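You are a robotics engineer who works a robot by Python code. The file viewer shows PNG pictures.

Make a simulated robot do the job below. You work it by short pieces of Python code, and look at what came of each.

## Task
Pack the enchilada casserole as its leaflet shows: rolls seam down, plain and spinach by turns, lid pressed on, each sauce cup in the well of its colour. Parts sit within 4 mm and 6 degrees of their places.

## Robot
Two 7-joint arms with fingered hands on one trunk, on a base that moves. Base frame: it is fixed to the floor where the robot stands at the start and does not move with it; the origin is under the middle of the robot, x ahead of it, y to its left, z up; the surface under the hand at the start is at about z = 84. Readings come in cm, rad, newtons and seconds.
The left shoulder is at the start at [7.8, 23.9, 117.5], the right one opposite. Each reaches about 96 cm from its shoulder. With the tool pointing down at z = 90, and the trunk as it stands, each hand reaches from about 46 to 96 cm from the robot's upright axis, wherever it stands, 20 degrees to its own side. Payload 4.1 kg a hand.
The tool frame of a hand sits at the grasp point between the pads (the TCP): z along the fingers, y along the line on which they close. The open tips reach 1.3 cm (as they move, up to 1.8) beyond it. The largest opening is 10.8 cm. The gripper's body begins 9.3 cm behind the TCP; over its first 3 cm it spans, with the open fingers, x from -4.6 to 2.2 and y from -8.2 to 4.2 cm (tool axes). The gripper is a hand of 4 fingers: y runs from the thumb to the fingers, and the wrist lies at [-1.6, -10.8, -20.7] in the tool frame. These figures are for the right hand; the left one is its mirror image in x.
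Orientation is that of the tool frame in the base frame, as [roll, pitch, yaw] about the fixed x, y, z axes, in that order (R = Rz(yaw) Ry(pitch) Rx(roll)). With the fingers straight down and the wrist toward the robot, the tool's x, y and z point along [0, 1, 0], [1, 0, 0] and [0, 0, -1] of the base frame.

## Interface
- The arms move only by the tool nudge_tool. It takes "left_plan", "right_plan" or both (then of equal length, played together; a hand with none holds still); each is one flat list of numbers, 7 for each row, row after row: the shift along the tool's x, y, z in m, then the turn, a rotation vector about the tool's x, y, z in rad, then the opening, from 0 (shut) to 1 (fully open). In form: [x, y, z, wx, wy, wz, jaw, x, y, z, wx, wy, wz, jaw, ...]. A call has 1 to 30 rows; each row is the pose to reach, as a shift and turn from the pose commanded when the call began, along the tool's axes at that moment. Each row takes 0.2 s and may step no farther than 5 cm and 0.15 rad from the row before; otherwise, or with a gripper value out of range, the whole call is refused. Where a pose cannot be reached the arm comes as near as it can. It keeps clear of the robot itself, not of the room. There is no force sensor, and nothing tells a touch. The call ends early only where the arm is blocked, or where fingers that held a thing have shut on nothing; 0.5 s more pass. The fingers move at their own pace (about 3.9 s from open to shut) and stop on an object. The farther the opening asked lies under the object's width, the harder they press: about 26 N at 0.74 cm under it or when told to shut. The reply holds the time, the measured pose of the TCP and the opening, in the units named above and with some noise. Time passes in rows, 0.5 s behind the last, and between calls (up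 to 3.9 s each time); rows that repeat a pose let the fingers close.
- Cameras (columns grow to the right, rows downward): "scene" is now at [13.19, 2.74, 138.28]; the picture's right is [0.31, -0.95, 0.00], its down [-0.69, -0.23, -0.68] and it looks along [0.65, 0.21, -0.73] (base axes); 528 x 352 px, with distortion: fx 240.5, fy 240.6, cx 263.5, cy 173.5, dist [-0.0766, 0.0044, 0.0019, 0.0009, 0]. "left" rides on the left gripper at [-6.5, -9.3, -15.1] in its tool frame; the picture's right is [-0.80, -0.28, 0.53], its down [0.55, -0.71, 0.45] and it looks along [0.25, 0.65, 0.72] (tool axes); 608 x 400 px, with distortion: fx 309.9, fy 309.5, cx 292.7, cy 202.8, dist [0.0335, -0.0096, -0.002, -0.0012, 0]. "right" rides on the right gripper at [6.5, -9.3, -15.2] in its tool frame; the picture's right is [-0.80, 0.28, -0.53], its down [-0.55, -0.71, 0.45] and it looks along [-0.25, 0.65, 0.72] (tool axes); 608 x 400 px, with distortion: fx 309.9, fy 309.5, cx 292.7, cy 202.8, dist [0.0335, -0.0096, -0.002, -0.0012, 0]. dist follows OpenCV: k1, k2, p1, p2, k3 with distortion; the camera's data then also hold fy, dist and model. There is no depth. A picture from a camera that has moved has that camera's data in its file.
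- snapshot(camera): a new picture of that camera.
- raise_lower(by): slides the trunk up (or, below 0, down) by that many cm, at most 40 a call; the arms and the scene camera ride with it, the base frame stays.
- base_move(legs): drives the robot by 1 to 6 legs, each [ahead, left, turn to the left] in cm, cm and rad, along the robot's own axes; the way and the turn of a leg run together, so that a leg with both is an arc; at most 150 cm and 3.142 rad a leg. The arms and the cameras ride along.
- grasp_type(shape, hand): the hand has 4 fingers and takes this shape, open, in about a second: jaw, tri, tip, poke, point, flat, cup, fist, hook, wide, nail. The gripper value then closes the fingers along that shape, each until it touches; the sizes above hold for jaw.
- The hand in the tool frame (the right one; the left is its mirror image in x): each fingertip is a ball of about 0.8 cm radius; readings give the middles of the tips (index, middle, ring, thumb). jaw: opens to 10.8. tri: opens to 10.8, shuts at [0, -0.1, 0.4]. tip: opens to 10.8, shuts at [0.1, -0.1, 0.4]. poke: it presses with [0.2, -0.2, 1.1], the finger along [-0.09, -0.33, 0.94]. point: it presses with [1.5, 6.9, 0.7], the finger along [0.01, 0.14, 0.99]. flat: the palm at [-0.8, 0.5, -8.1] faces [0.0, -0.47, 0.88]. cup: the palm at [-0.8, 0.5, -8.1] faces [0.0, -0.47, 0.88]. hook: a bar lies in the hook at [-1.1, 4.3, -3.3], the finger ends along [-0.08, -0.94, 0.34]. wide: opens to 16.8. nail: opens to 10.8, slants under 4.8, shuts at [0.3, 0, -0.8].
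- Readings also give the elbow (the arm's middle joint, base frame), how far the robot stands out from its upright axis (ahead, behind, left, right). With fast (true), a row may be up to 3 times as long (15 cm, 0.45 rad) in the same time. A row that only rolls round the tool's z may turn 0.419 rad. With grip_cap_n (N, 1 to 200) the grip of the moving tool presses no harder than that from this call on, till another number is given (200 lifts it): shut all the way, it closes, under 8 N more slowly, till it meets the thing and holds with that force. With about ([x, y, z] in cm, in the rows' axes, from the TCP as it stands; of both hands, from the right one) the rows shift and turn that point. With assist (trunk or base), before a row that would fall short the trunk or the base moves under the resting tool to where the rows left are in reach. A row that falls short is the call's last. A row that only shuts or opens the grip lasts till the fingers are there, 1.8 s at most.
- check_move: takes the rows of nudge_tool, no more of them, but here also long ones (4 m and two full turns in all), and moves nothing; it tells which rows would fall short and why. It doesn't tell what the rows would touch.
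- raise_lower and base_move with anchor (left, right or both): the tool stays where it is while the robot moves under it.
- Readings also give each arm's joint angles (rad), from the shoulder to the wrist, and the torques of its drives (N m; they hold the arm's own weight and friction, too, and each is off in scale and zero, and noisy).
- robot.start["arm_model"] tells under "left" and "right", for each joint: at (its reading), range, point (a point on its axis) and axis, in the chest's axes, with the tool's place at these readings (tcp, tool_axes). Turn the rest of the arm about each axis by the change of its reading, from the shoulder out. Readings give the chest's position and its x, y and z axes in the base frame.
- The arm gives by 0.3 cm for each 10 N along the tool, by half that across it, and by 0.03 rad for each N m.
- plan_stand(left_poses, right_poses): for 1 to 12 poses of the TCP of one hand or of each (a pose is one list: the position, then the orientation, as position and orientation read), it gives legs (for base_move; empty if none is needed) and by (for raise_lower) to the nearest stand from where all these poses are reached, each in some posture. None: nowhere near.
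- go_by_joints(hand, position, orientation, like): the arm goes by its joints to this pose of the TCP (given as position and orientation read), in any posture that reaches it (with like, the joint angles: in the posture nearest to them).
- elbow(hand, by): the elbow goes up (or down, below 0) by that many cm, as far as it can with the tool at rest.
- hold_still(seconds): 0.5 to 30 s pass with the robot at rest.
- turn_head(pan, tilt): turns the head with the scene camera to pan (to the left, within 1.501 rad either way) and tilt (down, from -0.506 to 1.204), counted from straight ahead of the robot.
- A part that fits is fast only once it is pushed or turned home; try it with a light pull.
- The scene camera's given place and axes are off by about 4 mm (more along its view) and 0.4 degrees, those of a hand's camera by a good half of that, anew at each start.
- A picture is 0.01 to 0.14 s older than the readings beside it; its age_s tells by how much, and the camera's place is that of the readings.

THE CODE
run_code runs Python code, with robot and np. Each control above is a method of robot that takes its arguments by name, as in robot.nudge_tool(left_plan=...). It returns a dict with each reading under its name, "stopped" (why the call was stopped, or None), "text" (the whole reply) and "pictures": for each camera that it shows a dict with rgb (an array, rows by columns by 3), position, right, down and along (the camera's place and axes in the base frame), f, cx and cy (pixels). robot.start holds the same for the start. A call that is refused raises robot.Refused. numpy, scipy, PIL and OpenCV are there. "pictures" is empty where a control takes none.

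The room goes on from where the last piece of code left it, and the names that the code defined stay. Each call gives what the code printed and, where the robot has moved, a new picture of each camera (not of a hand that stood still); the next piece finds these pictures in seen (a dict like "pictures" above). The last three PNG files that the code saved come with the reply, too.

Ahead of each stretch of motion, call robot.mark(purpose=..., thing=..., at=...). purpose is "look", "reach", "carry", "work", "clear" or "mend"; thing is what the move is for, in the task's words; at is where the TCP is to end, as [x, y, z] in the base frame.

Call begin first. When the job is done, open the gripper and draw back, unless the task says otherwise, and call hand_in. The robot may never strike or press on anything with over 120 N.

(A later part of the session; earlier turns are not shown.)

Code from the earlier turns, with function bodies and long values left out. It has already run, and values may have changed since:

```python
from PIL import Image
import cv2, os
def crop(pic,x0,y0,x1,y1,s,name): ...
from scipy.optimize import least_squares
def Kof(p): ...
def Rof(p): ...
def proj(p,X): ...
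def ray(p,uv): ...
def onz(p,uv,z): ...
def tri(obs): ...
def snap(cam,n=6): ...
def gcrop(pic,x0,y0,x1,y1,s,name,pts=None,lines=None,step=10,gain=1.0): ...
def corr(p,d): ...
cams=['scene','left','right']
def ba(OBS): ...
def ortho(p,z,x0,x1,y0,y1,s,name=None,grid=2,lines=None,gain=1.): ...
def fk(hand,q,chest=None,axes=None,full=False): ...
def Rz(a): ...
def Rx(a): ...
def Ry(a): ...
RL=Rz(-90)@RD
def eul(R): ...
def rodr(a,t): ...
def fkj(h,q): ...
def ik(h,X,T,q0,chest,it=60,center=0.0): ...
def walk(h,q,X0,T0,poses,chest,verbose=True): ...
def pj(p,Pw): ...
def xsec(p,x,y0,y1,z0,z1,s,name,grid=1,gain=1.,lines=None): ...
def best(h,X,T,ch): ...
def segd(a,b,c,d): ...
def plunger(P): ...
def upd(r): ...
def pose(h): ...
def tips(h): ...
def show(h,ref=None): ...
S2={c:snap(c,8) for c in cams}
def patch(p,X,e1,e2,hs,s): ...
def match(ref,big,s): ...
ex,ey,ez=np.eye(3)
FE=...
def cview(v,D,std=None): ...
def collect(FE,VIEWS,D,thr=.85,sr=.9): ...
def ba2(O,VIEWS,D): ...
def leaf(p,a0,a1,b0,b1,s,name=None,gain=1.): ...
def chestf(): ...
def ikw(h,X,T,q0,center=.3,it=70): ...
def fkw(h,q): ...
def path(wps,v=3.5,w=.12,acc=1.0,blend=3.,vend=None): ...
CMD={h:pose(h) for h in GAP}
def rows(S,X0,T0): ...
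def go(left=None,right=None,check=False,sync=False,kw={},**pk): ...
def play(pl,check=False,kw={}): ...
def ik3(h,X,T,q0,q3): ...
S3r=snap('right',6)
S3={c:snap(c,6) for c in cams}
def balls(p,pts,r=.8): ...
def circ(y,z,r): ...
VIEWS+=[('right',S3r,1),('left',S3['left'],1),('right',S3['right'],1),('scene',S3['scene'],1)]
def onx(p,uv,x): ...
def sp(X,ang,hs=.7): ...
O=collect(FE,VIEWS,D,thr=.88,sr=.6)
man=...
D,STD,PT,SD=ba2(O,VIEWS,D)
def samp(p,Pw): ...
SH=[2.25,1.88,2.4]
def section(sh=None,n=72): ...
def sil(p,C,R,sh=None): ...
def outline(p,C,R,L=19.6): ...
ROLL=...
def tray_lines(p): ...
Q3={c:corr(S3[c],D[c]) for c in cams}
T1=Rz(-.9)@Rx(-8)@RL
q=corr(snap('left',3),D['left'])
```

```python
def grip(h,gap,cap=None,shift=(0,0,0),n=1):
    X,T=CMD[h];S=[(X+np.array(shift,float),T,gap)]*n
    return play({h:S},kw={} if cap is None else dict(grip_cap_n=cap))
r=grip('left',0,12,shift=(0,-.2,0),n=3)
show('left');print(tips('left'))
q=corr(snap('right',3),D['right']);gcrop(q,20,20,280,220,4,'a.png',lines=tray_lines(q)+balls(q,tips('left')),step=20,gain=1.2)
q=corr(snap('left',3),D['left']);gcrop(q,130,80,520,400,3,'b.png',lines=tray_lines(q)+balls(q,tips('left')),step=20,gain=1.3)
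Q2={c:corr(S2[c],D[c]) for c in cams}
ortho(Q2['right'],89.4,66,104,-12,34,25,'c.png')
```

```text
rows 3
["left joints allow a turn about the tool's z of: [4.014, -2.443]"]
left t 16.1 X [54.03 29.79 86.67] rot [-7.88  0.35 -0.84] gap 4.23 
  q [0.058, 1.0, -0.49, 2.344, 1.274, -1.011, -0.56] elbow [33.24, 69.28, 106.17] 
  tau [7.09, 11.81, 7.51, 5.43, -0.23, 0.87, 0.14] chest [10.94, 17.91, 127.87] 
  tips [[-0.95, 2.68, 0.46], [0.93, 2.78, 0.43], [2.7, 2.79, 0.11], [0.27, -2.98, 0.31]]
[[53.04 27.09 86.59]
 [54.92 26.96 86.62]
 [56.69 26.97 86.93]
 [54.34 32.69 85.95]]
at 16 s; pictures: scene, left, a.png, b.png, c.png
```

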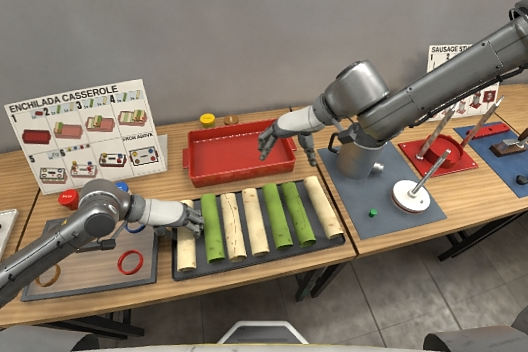

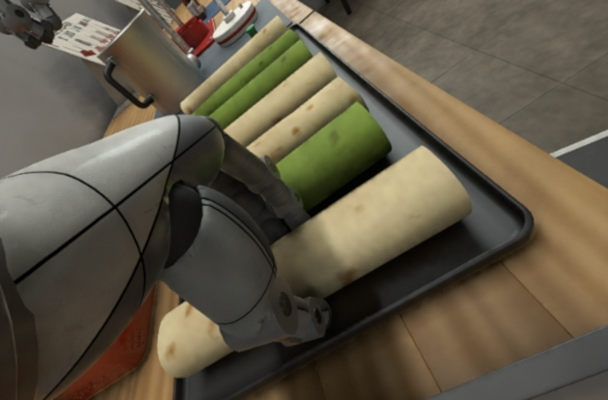

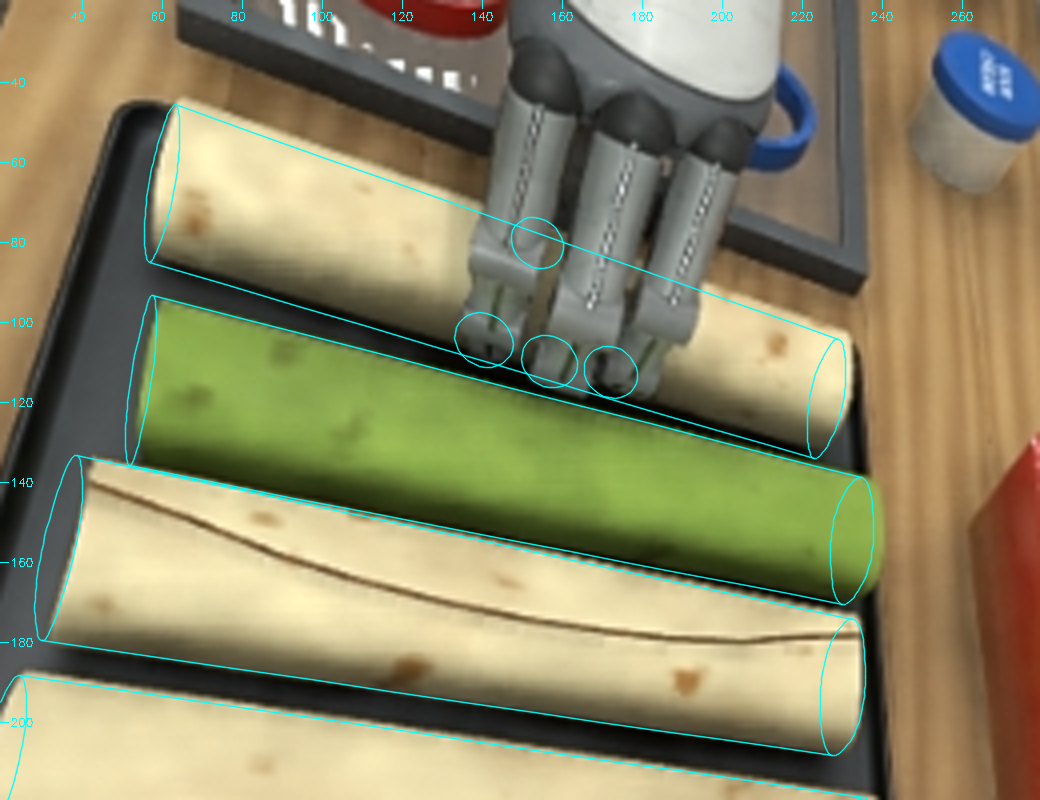

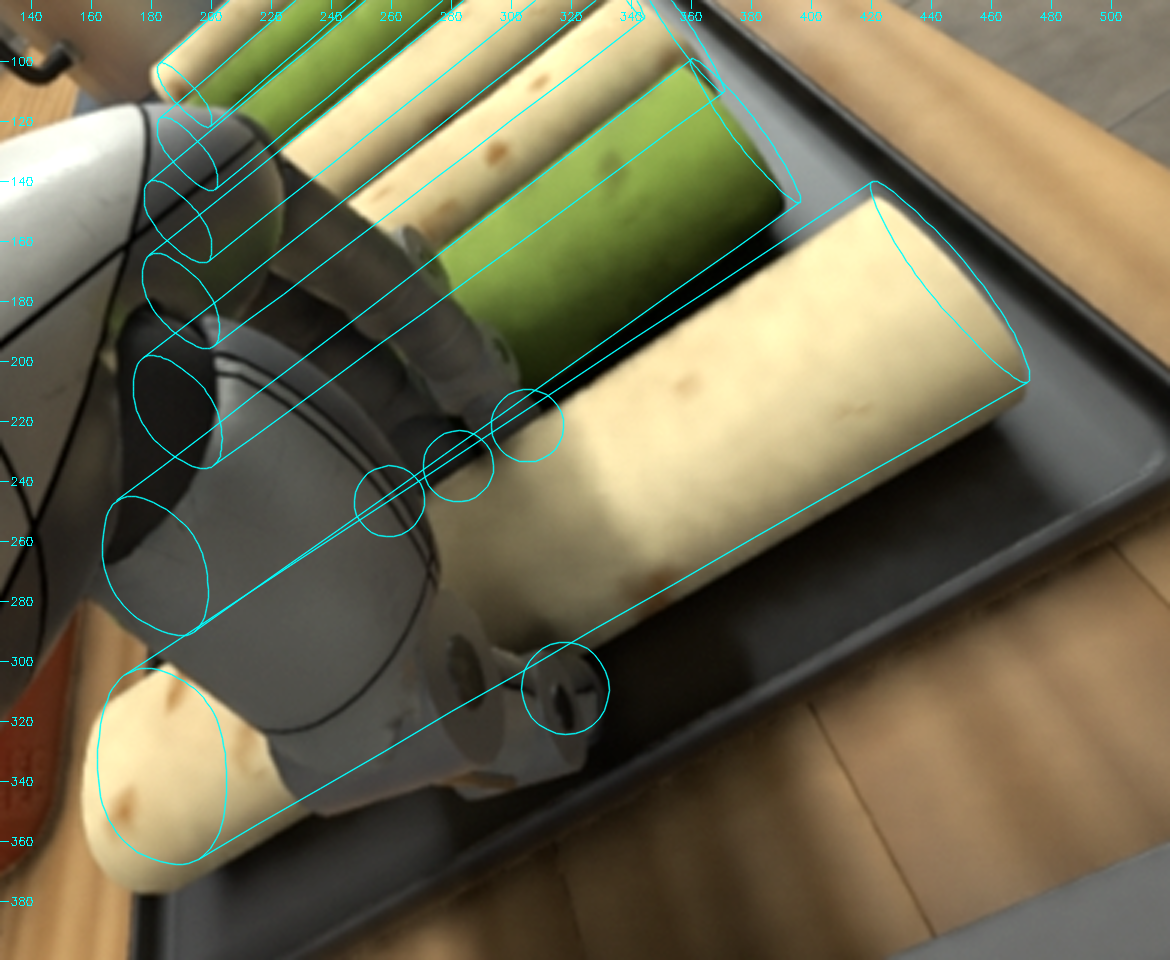

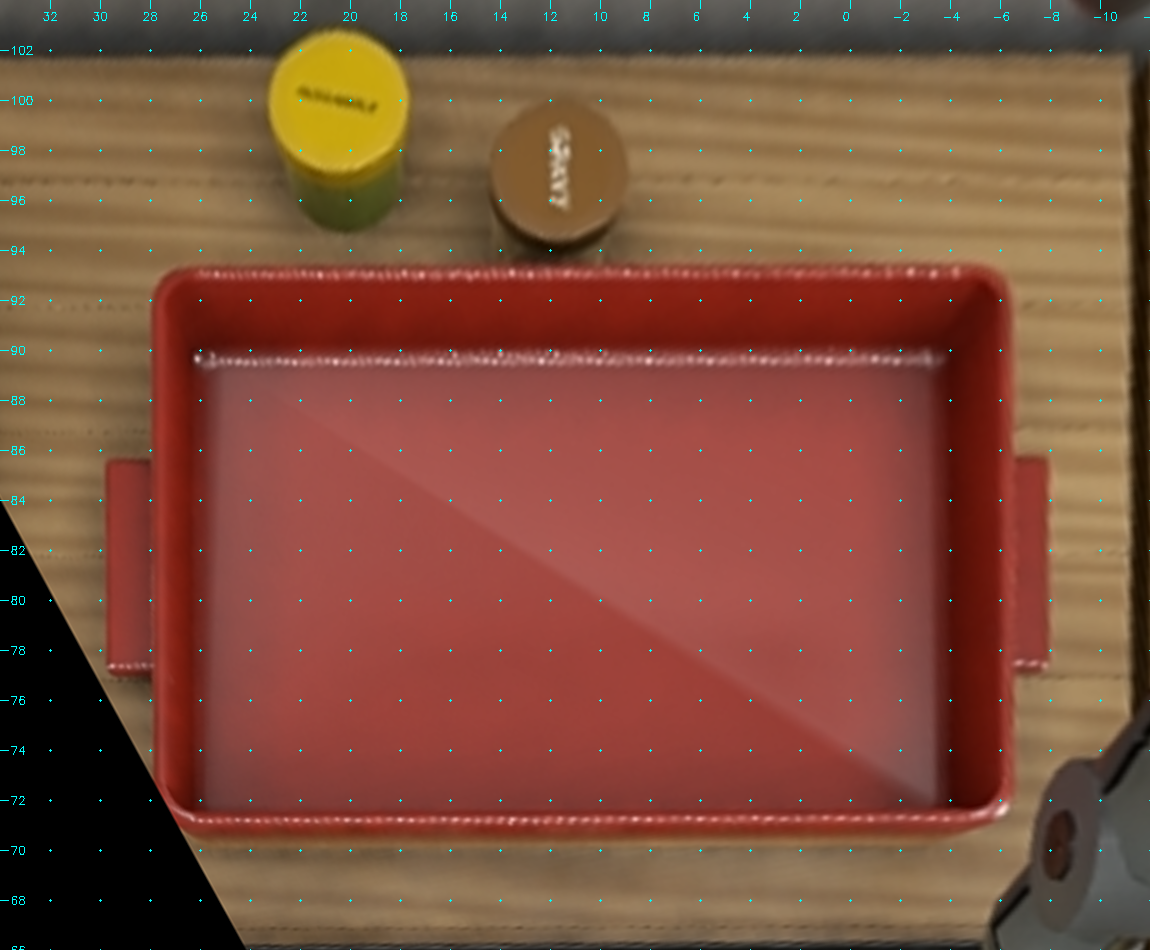

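```python
robot.mark(purpose='carry',thing='first plain roll',at=[81.55,20.2,87.1])
T1=Rz(0.2)@Rx(-8)@RL
r=go(left=[((54.4,29.85,91.3),CMD['left'][1],0,1.8,1.6),((60,27.5,95),T1,0,4),((79,20.4,95),T1,0,3),((81.55,20.2,92.6),T1,0)])
show('left');print(tips('left'))
S4={c:snap(c,6) for c in cams}
```

```text
rows 15
["left joints allow a turn about the tool's z of: [2.269, -3.142]"]
left t 19.6 X [81.47 20.1  92.38] rot [-7.94  0.46  0.03] gap 4.11 
  q [0.773, 0.691, -0.581, 1.491, 1.52, -1.215, -0.778] elbow [53.93, 52.78, 109.34] 
  tau [22.29, 10.46, 9.75, 5.18, -0.03, 0.95, 0.2] chest [11.0, 17.75, 127.82] 
  tips [[-0.78, 2.72, 0.4], [0.93, 2.78, 0.43], [2.72, 2.78, 0.03], [0.19, -3.0, 0.29]]
[[80.69 17.35 92.37]
 [82.4  17.29 92.33]
 [84.19 17.34 92.71]
 [81.65 23.03 91.68]]
at 20 s; pictures: scene, left
```

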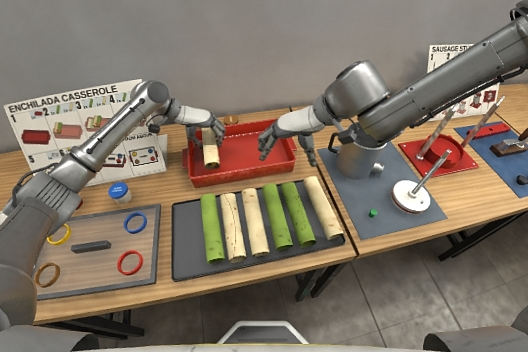

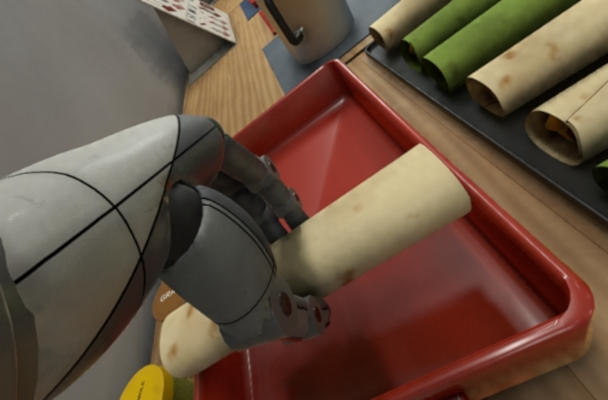

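```python
DISH=dict(x=82.15,y=10.8,yaw=0.2,A=11.2,B=17.15,t=.6,zr=89.45,zf=84.75)
def rrect(A,B,r,n=8,m=10):
    P=[]
    cs=[(A-r,B-r,0),(-(A-r),B-r,90),(-(A-r),-(B-r),180),(A-r,-(B-r),270)]
    for k,(cx,cy,a0) in enumerate(cs):
        t=np.radians(np.linspace(a0,a0+90,n));arc=np.c_[cx+r*np.cos(t),cy+r*np.sin(t)];P+=list(arc)
        nx,ny,na=cs[(k+1)%4];nxt=np.array([nx+r*np.cos(np.radians(na)),ny+r*np.sin(np.radians(na))])
        P+=list(arc[-1]+np.linspace(0,1,m)[1:,None]*(nxt-arc[-1]))
    return np.array(P)
def dish3(d=None):
    d=DISH if d is None else d;R=Rz(d['yaw']);o=np.array([d['x'],d['y'],0]);L=[]
    for A,B,r,z in((d['A'],d['B'],1.6,d['zr']),(d['A']-d['t'],d['B']-d['t'],1.0,d['zr']),(d['A']-d['t'],d['B']-d['t'],1.0,d['zf'])):
        P=rrect(A,B,r);L.append(np.c_[P,np.full(len(P),z)]@R.T+o)
    return L
def dish_lines(p): return [proj(p,l) for l in dish3()]
Q4={c:corr(S4[c],D[c]) for c in cams}
X,T=pose('left');HC=np.array([0.62,-0.12,0.36])
Cw=X+T@HC;Rw=T@(Rx(-8)@RL).T;print(Cw)
q=Q4['left'];gcrop(q,100,30,608,400,2.6,'a.png',lines=dish_lines(q)+outline(q,Cw,Rw,19.7),step=20,gain=1.5)
q=Q4['right'];gcrop(q,230,60,480,400,3,'b.png',lines=dish_lines(q)+outline(q,Cw,Rw,19.7),step=20,gain=1.3)
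q=Q4['scene'];gcrop(q,150,85,310,200,8,'c.png',lines=dish_lines(q)+outline(q,Cw,Rw,19.7),step=20,gain=1.1)
```

```text
[82.09 20.17 92.  ]
at 20 s; pictures: a.png, b.png, c.png
```

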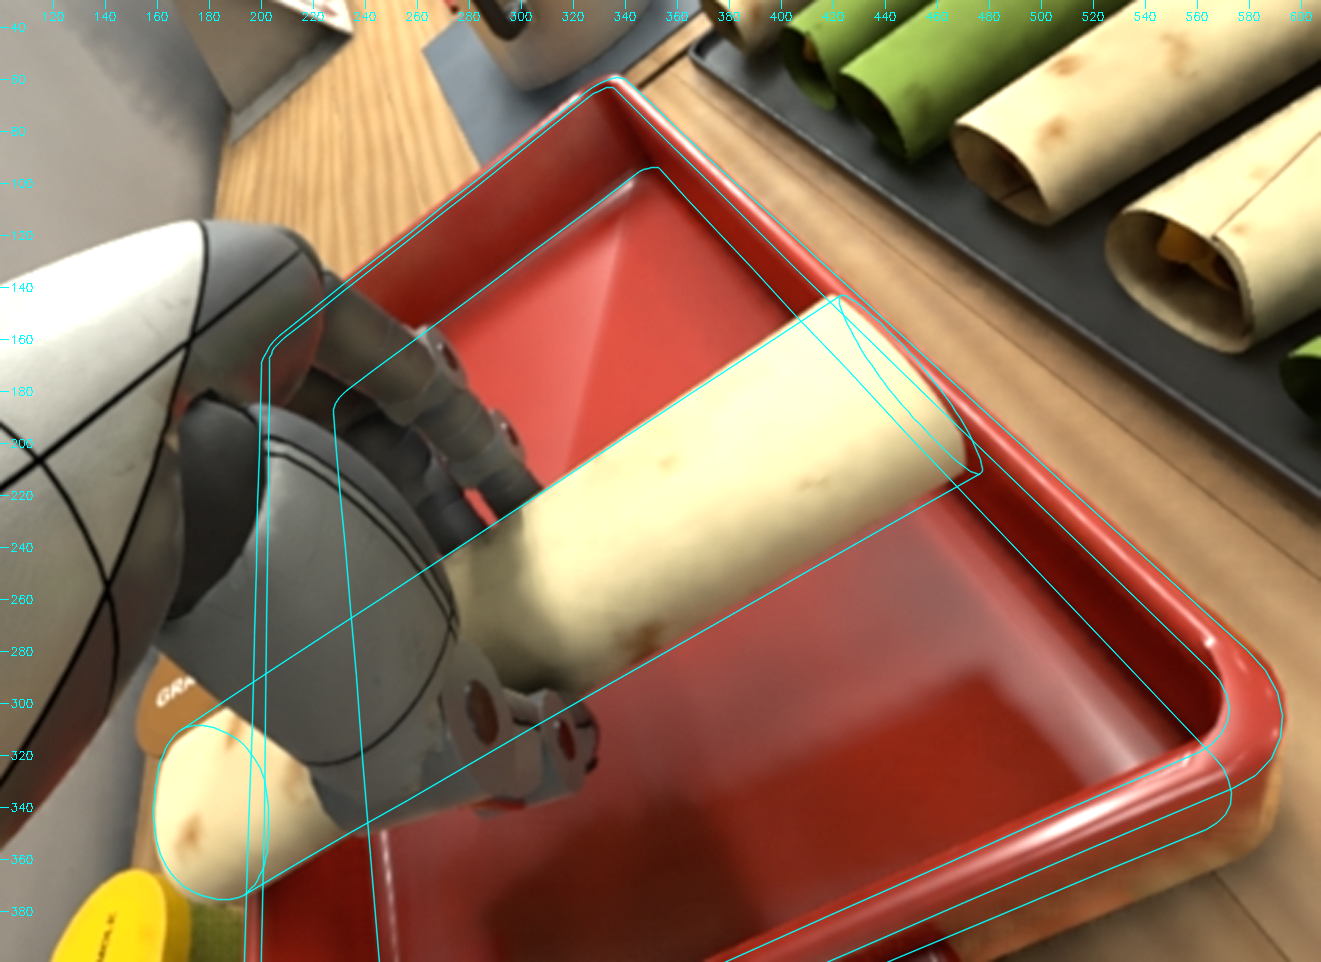

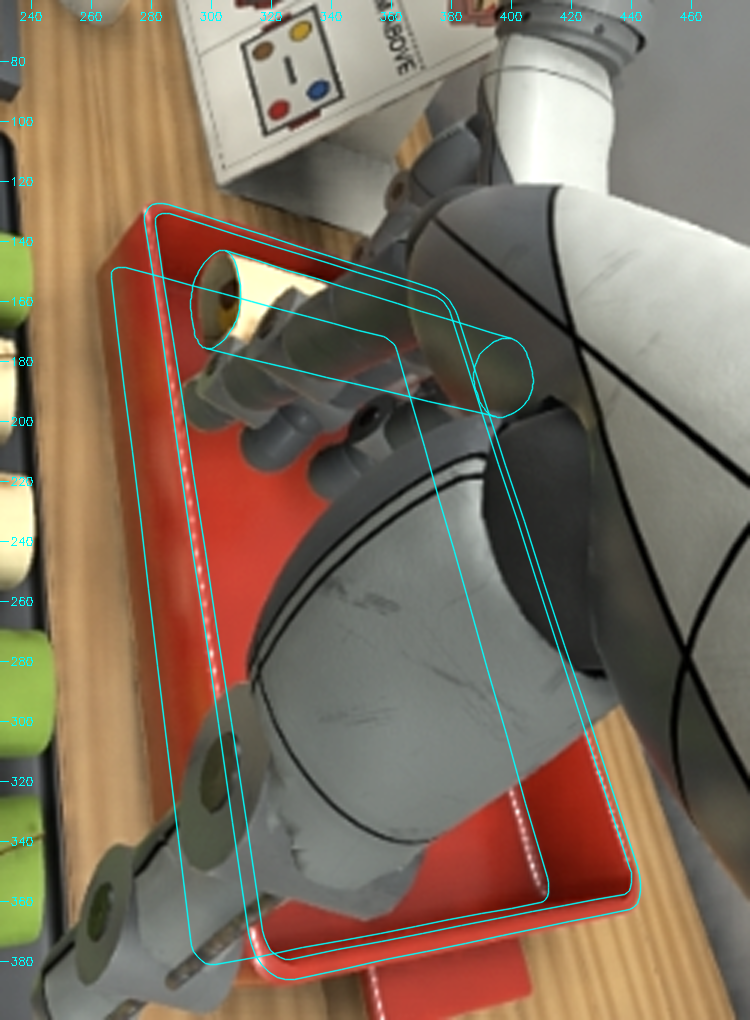

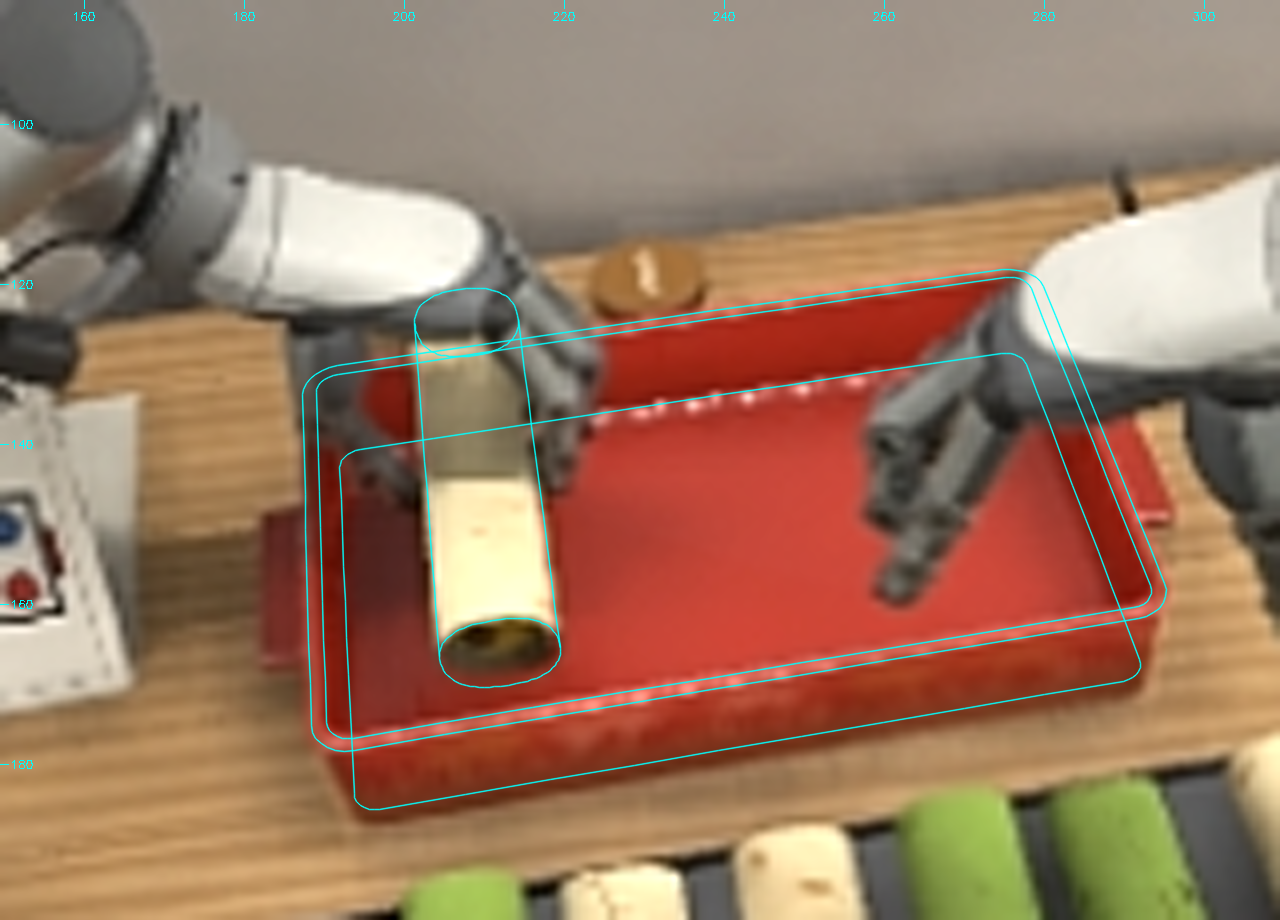

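```python
LP=np.array([PT[n] for n in PT if n[0]=='L' and SD[n][0]<.2]);c=LP.mean(0);nrm=np.linalg.svd(LP-c)[2][2];print(nrm,np.std((LP-c)@nrm))
Lh=np.cross(ez,nrm);Lh/=np.linalg.norm(Lh)*np.sign(Lh[1]);Lu=np.cross(nrm,Lh);Lu*=np.sign(Lu[2]);LB=PT['mleaf']-((PT['mleaf']-c)@nrm)*nrm
ims=[leaf(cview(VIEWS[j],D),0.5,11.5,14.5,22.5,70,gain=1.35) for j in(1,2,7)]+[leaf(cview(VIEWS[2],D),10.5,21.5,14.5,22.5,70,gain=1.35)]
Image.fromarray(np.vstack([np.hstack(ims[:2]),np.hstack(ims[2:])])).save('a.png')
leaf(cview(VIEWS[2],D),31,42,1.5,9.5,100,'b.png',gain=1.35);
```

```text
[-0.87 -0.04  0.5 ] 0.022115117631782314
at 20 s; pictures: a.png, b.png
```

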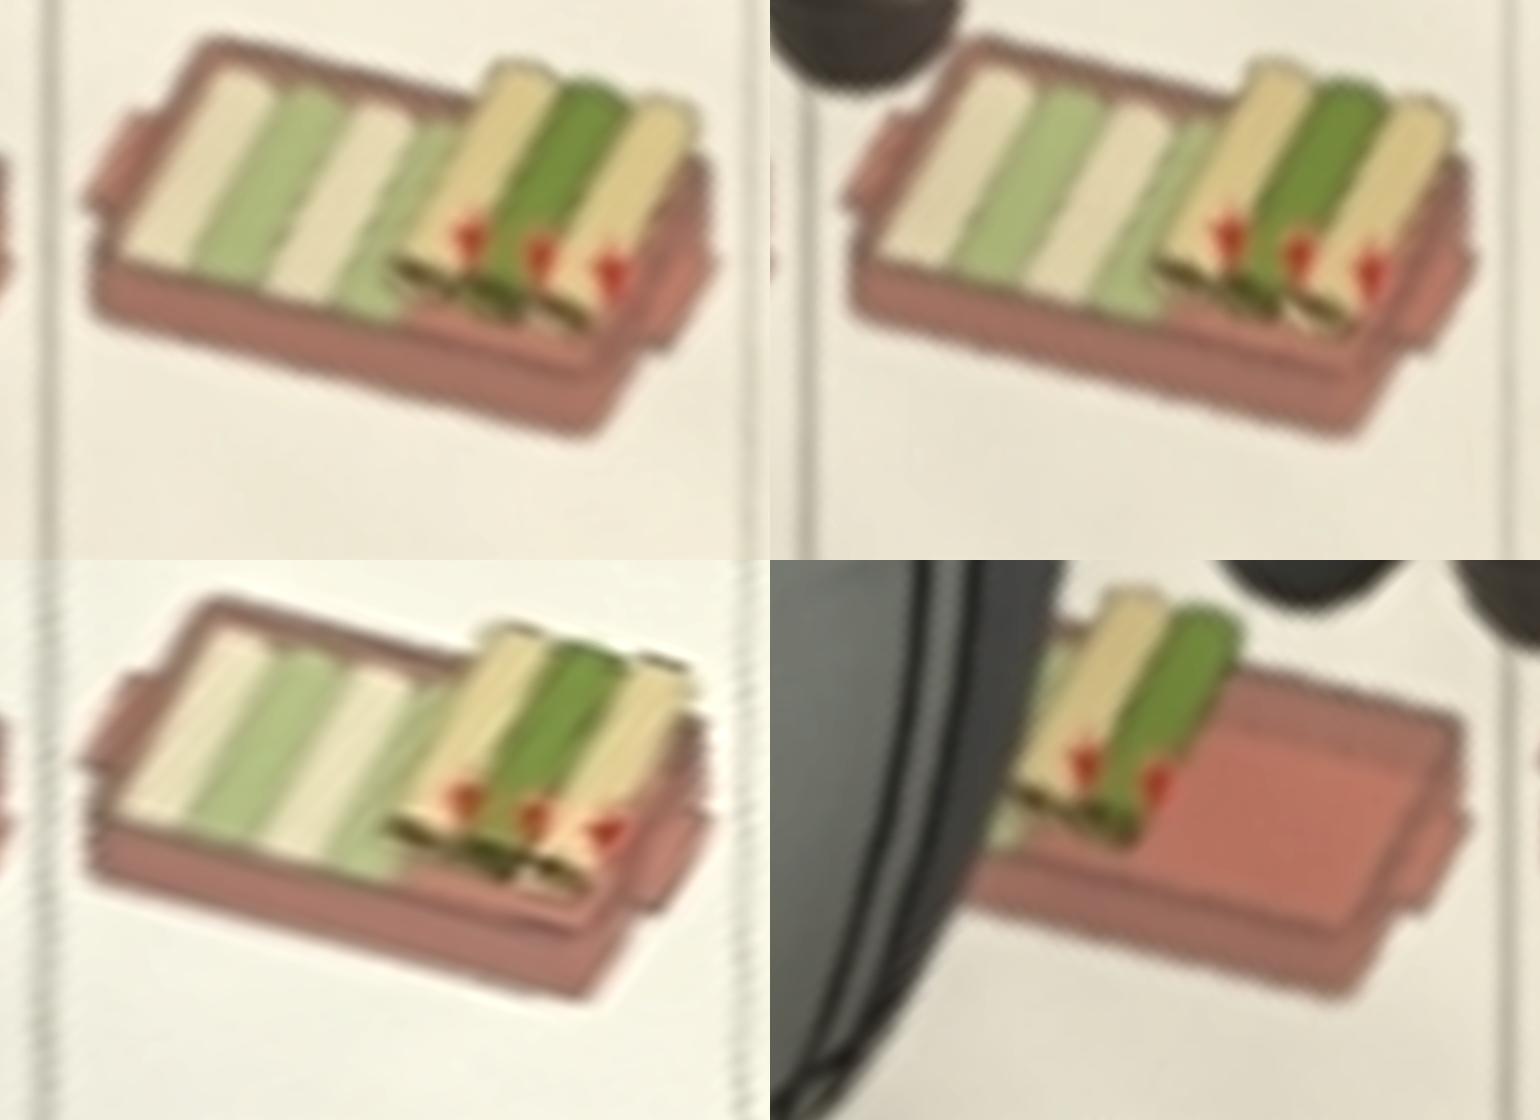

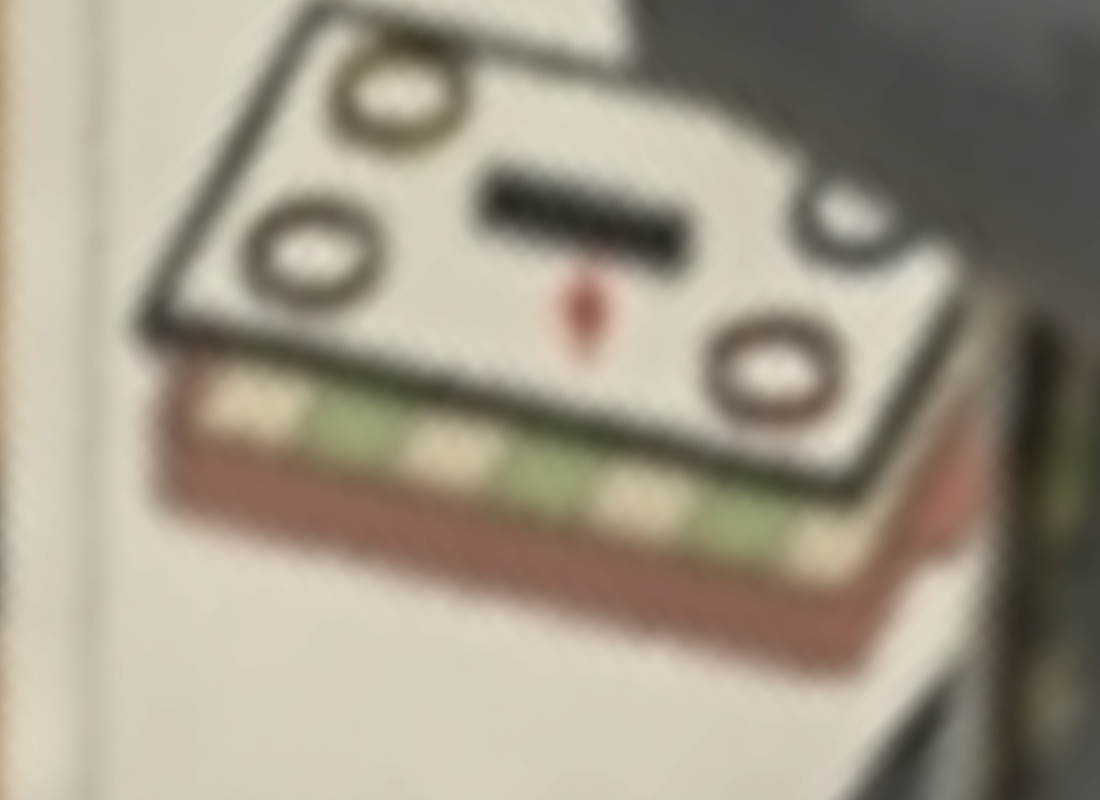

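```python
im=leaf(cview(VIEWS[2],D),31,42,1.5,9.5,100).astype(np.float32)
from scipy.ndimage import map_coordinates
def ringc(c):
    g=im.mean(2)
    def f(x):
        t=np.linspace(0,2*np.pi,90);return map_coordinates(g,[x[1]+x[3]*np.sin(t),x[0]+x[2]*np.cos(t)],order=1).mean()
    from scipy.optimize import minimize
    return minimize(f,[*c,57,45],method='Nelder-Mead').x
a,b=ringc((313,253)),ringc((774,370));print(a,b,b-a)
sl=(b-a)[1]/(b-a)[0]
for off in(-10,0,10):
    xs=np.arange(255,835.);ys=428+off+(xs-355)*sl
    pr=map_coordinates(im[:,:,0],[ys,xs],order=1);pg=map_coordinates(im[:,:,1]-im[:,:,0],[ys,xs],order=1)
    for prof in(pr,pg):
        s=least_squares(lambda k:k[0]+k[1]*np.cos((xs-k[2])*np.pi/k[3])+k[4]*np.cos(3*(xs-k[2])*np.pi/k[3])-prof,[prof.mean(),10,548,95,0]);print(s.x, s.x[3]/(b-a)[0])
ortho(cview(VIEWS[6],D),86.2,40,80,34,78,25,'a.png')
ortho(cview(VIEWS[1],D),86.2,40,80,34,78,25,'b.png')
```

```text
[313.64 254.56  56.46  43.39] [773.71 371.65  55.71  43.52] [460.08 117.09  -0.74   0.13]
[128.38 -20.94 550.89  96.6    3.54] 0.20996659098216341
[ -2.13   6.76 550.02  95.61  -0.31] 0.20781037664123253
[130.18 -21.05 546.13  96.97   3.62] 0.21077490833368065
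[ -2.87   6.88 546.16  95.46  -0.37] 0.20748986864597843
[128.27 -19.73 541.91  97.2    3.59] 0.21126089953179047
[ -4.12   6.6  542.34  95.07  -0.33] 0.20663658722867528
at 20 s; pictures: a.png, b.png
```

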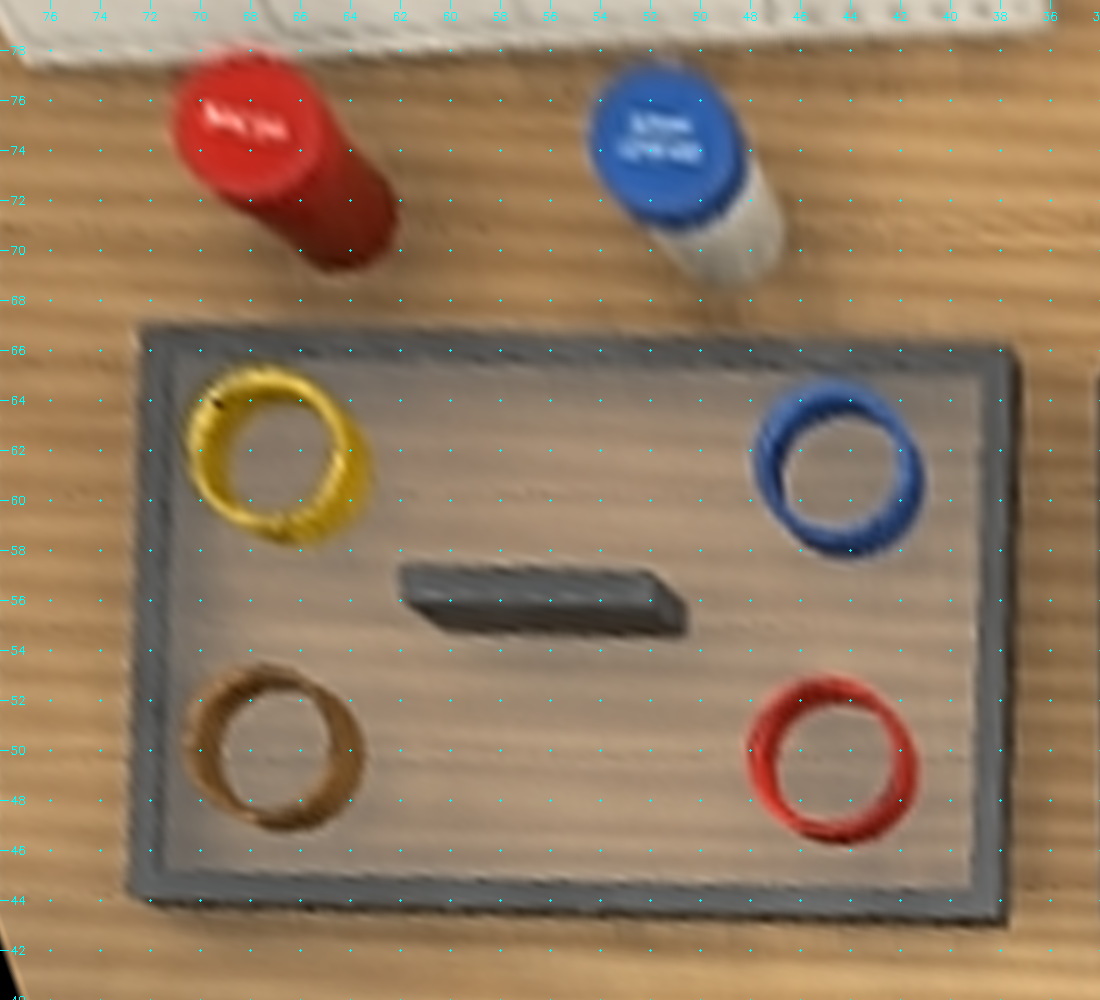

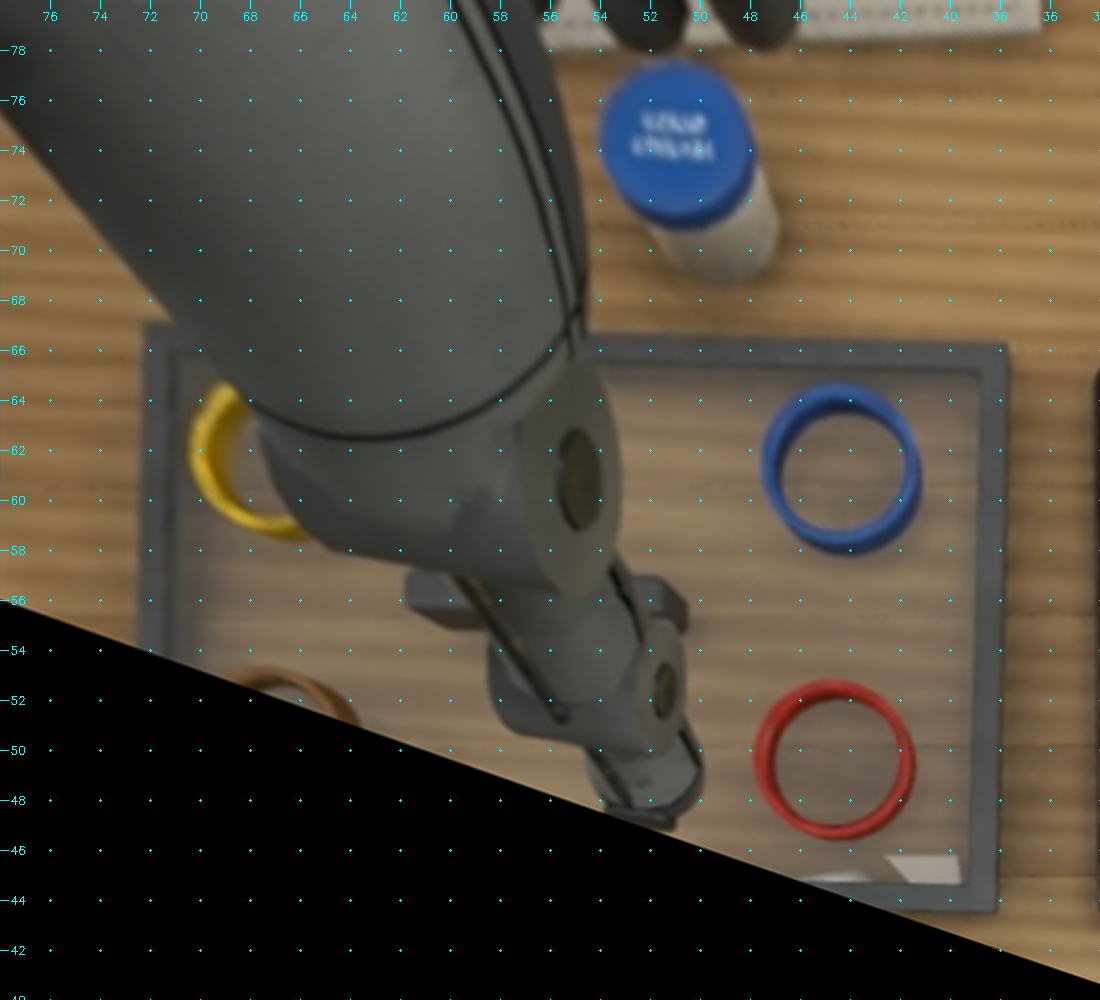

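```python
SLOT={k:10.8+(4-k)*4.65 for k in range(1,8)}
r=go(left=[((81.55,20.1,87.02),T1,0,1,1.2)],sync=True)
show('left');print(tips('left'))
q=corr(snap('left',3),D['left']);X,T=pose('left');Cw=X+T@HC;print(Cw)
gcrop(q,100,30,608,400,2.6,'a.png',lines=dish_lines(q)+outline(q,Cw,T@(Rx(-8)@RL).T,19.7),step=20,gain=1.5)
```

```text
rows 6
["left joints allow a turn about the tool's z of: [1.222, -4.014]"]
left t 21.3 X [81.58 20.12 87.07] rot [-8.11 -0.32  0.49] gap 4.11 
  q [0.726, 0.644, -0.599, 1.412, 1.489, -1.152, -0.869] elbow [53.08, 51.5, 107.26] 
  tau [22.84, 9.08, 9.34, 5.15, 0.08, 0.72, 0.12] chest [10.99, 17.75, 127.83] 
  tips [[-0.78, 2.72, 0.4], [0.93, 2.78, 0.43], [2.72, 2.78, 0.03], [0.19, -3.0, 0.29]]
[[80.82 17.36 87.05]
 [82.54 17.32 87.04]
 [84.32 17.39 87.45]
 [81.75 23.05 86.36]]
[82.2  20.19 86.7 ]
at 21 s; pictures: scene, left, a.png
```

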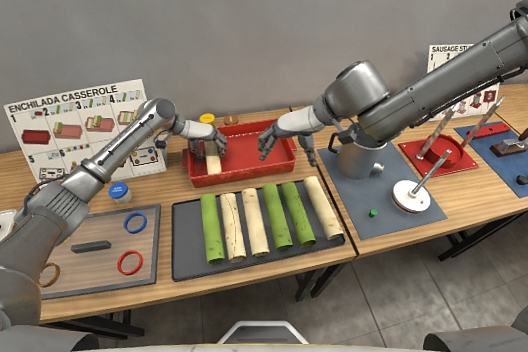

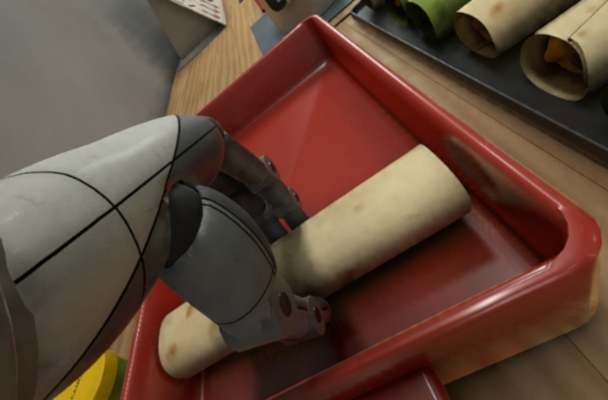

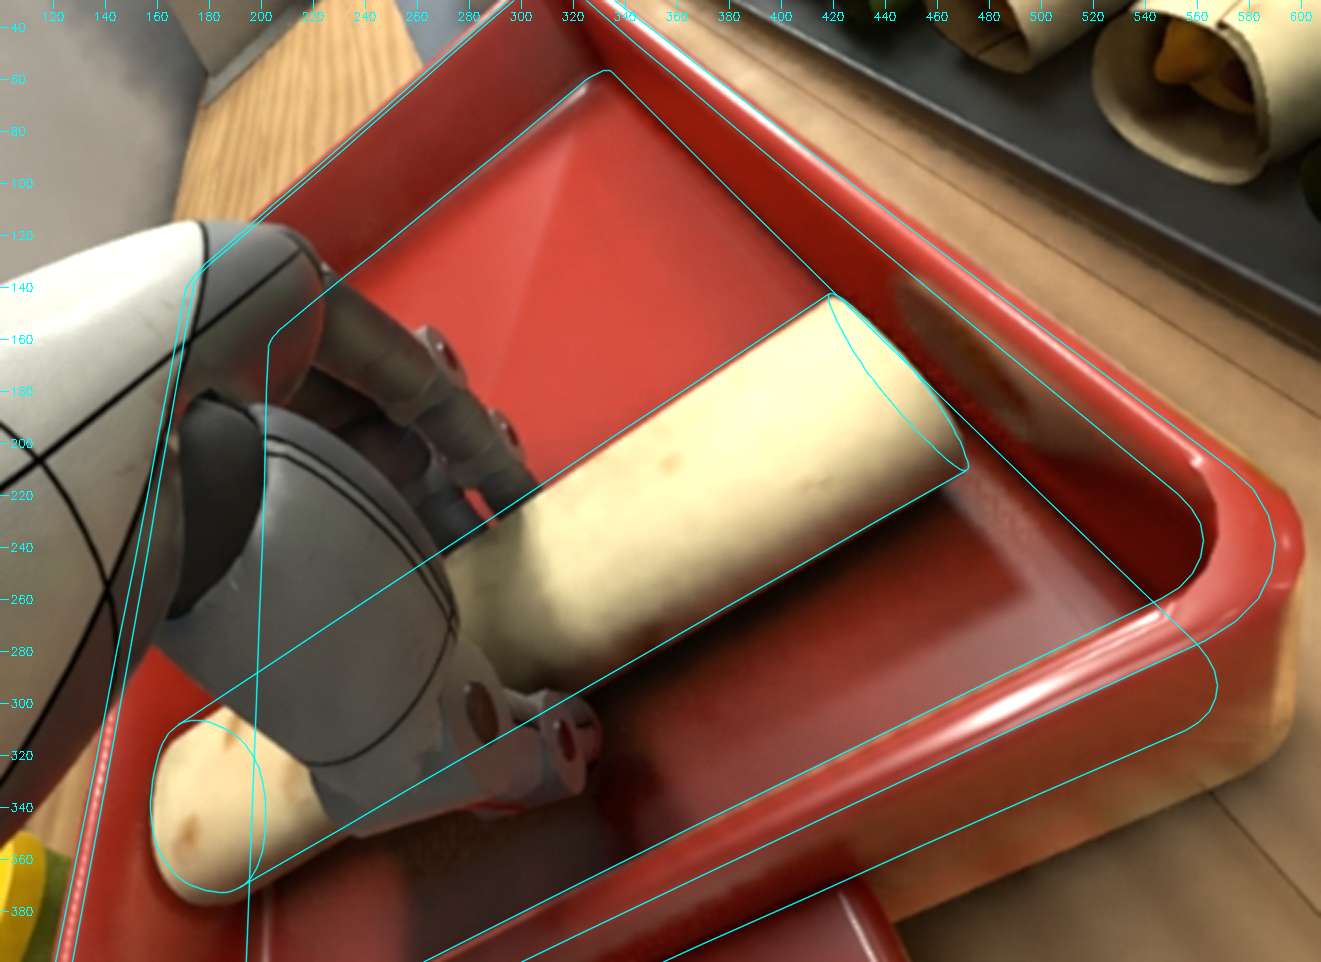

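```python
def fpose(x,yf,zf,tilt,g,yaw=0.2):
    """left hand pose with the point between index and middle fingertips line at (x, yf, zf)"""
    T=Rz(yaw)@Rx(tilt)@RL
    return np.array([x,yf,zf])-T@np.array([0.6,g/2+.75,0.4]),T,g
S5l=snap('left',4)
r=grip('left',5.2,shift=(-.1,0,-.08),n=3)
robot.mark(purpose='work',thing='first plain roll',at=list(map(float,fpose(82.1,SLOT[1]-2.97,86.4,24,8.6)[0])))
r=go(left=[fpose(82.1,16.5,86.4,24,8.6)],w=.1)
show('left');print(tips('left'))
def lookd(rolls,name='a.png',cam='left',box=(100,0,608,400),s=2.4):
    q=corr(snap(cam,3),D[cam])
    gcrop(q,*box,s,name,lines=dish_lines(q)+sum([outline(q,(a[0],a[1],86.65),Rz(a[2]),19.7) for a in rolls],[]),step=20,gain=1.3);return q
q=lookd([(82.1,20.2,.2)])
```

```text
rows 3
["left joints allow a turn about the tool's z of: [1.222, -4.014]"]
rows 10
["left joints allow a turn about the tool's z of: [0.873, -1.745]"]
left t 24.8 X [81.54 21.14 88.73] rot [23.99 -0.21  0.69] gap 8.87 
  q [0.953, 0.592, -0.885, 1.403, 1.19, -1.443, -0.524] elbow [57.85, 46.73, 112.33] 
  tau [23.89, 7.85, 9.15, 3.84, -0.68, 0.35, 0.12] chest [10.99, 17.71, 127.82] 
  tips [[-0.92, 5.03, 0.42], [0.95, 5.06, 0.41], [2.71, 5.08, -0.02], [0.6, -5.1, 0.3]]
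[[80.68 16.71 86.3 ]
 [82.55 16.69 86.3 ]
 [84.31 16.52 86.7 ]
 [82.08 25.93 90.53]]
at 25 s; pictures: scene, left, a.png
```

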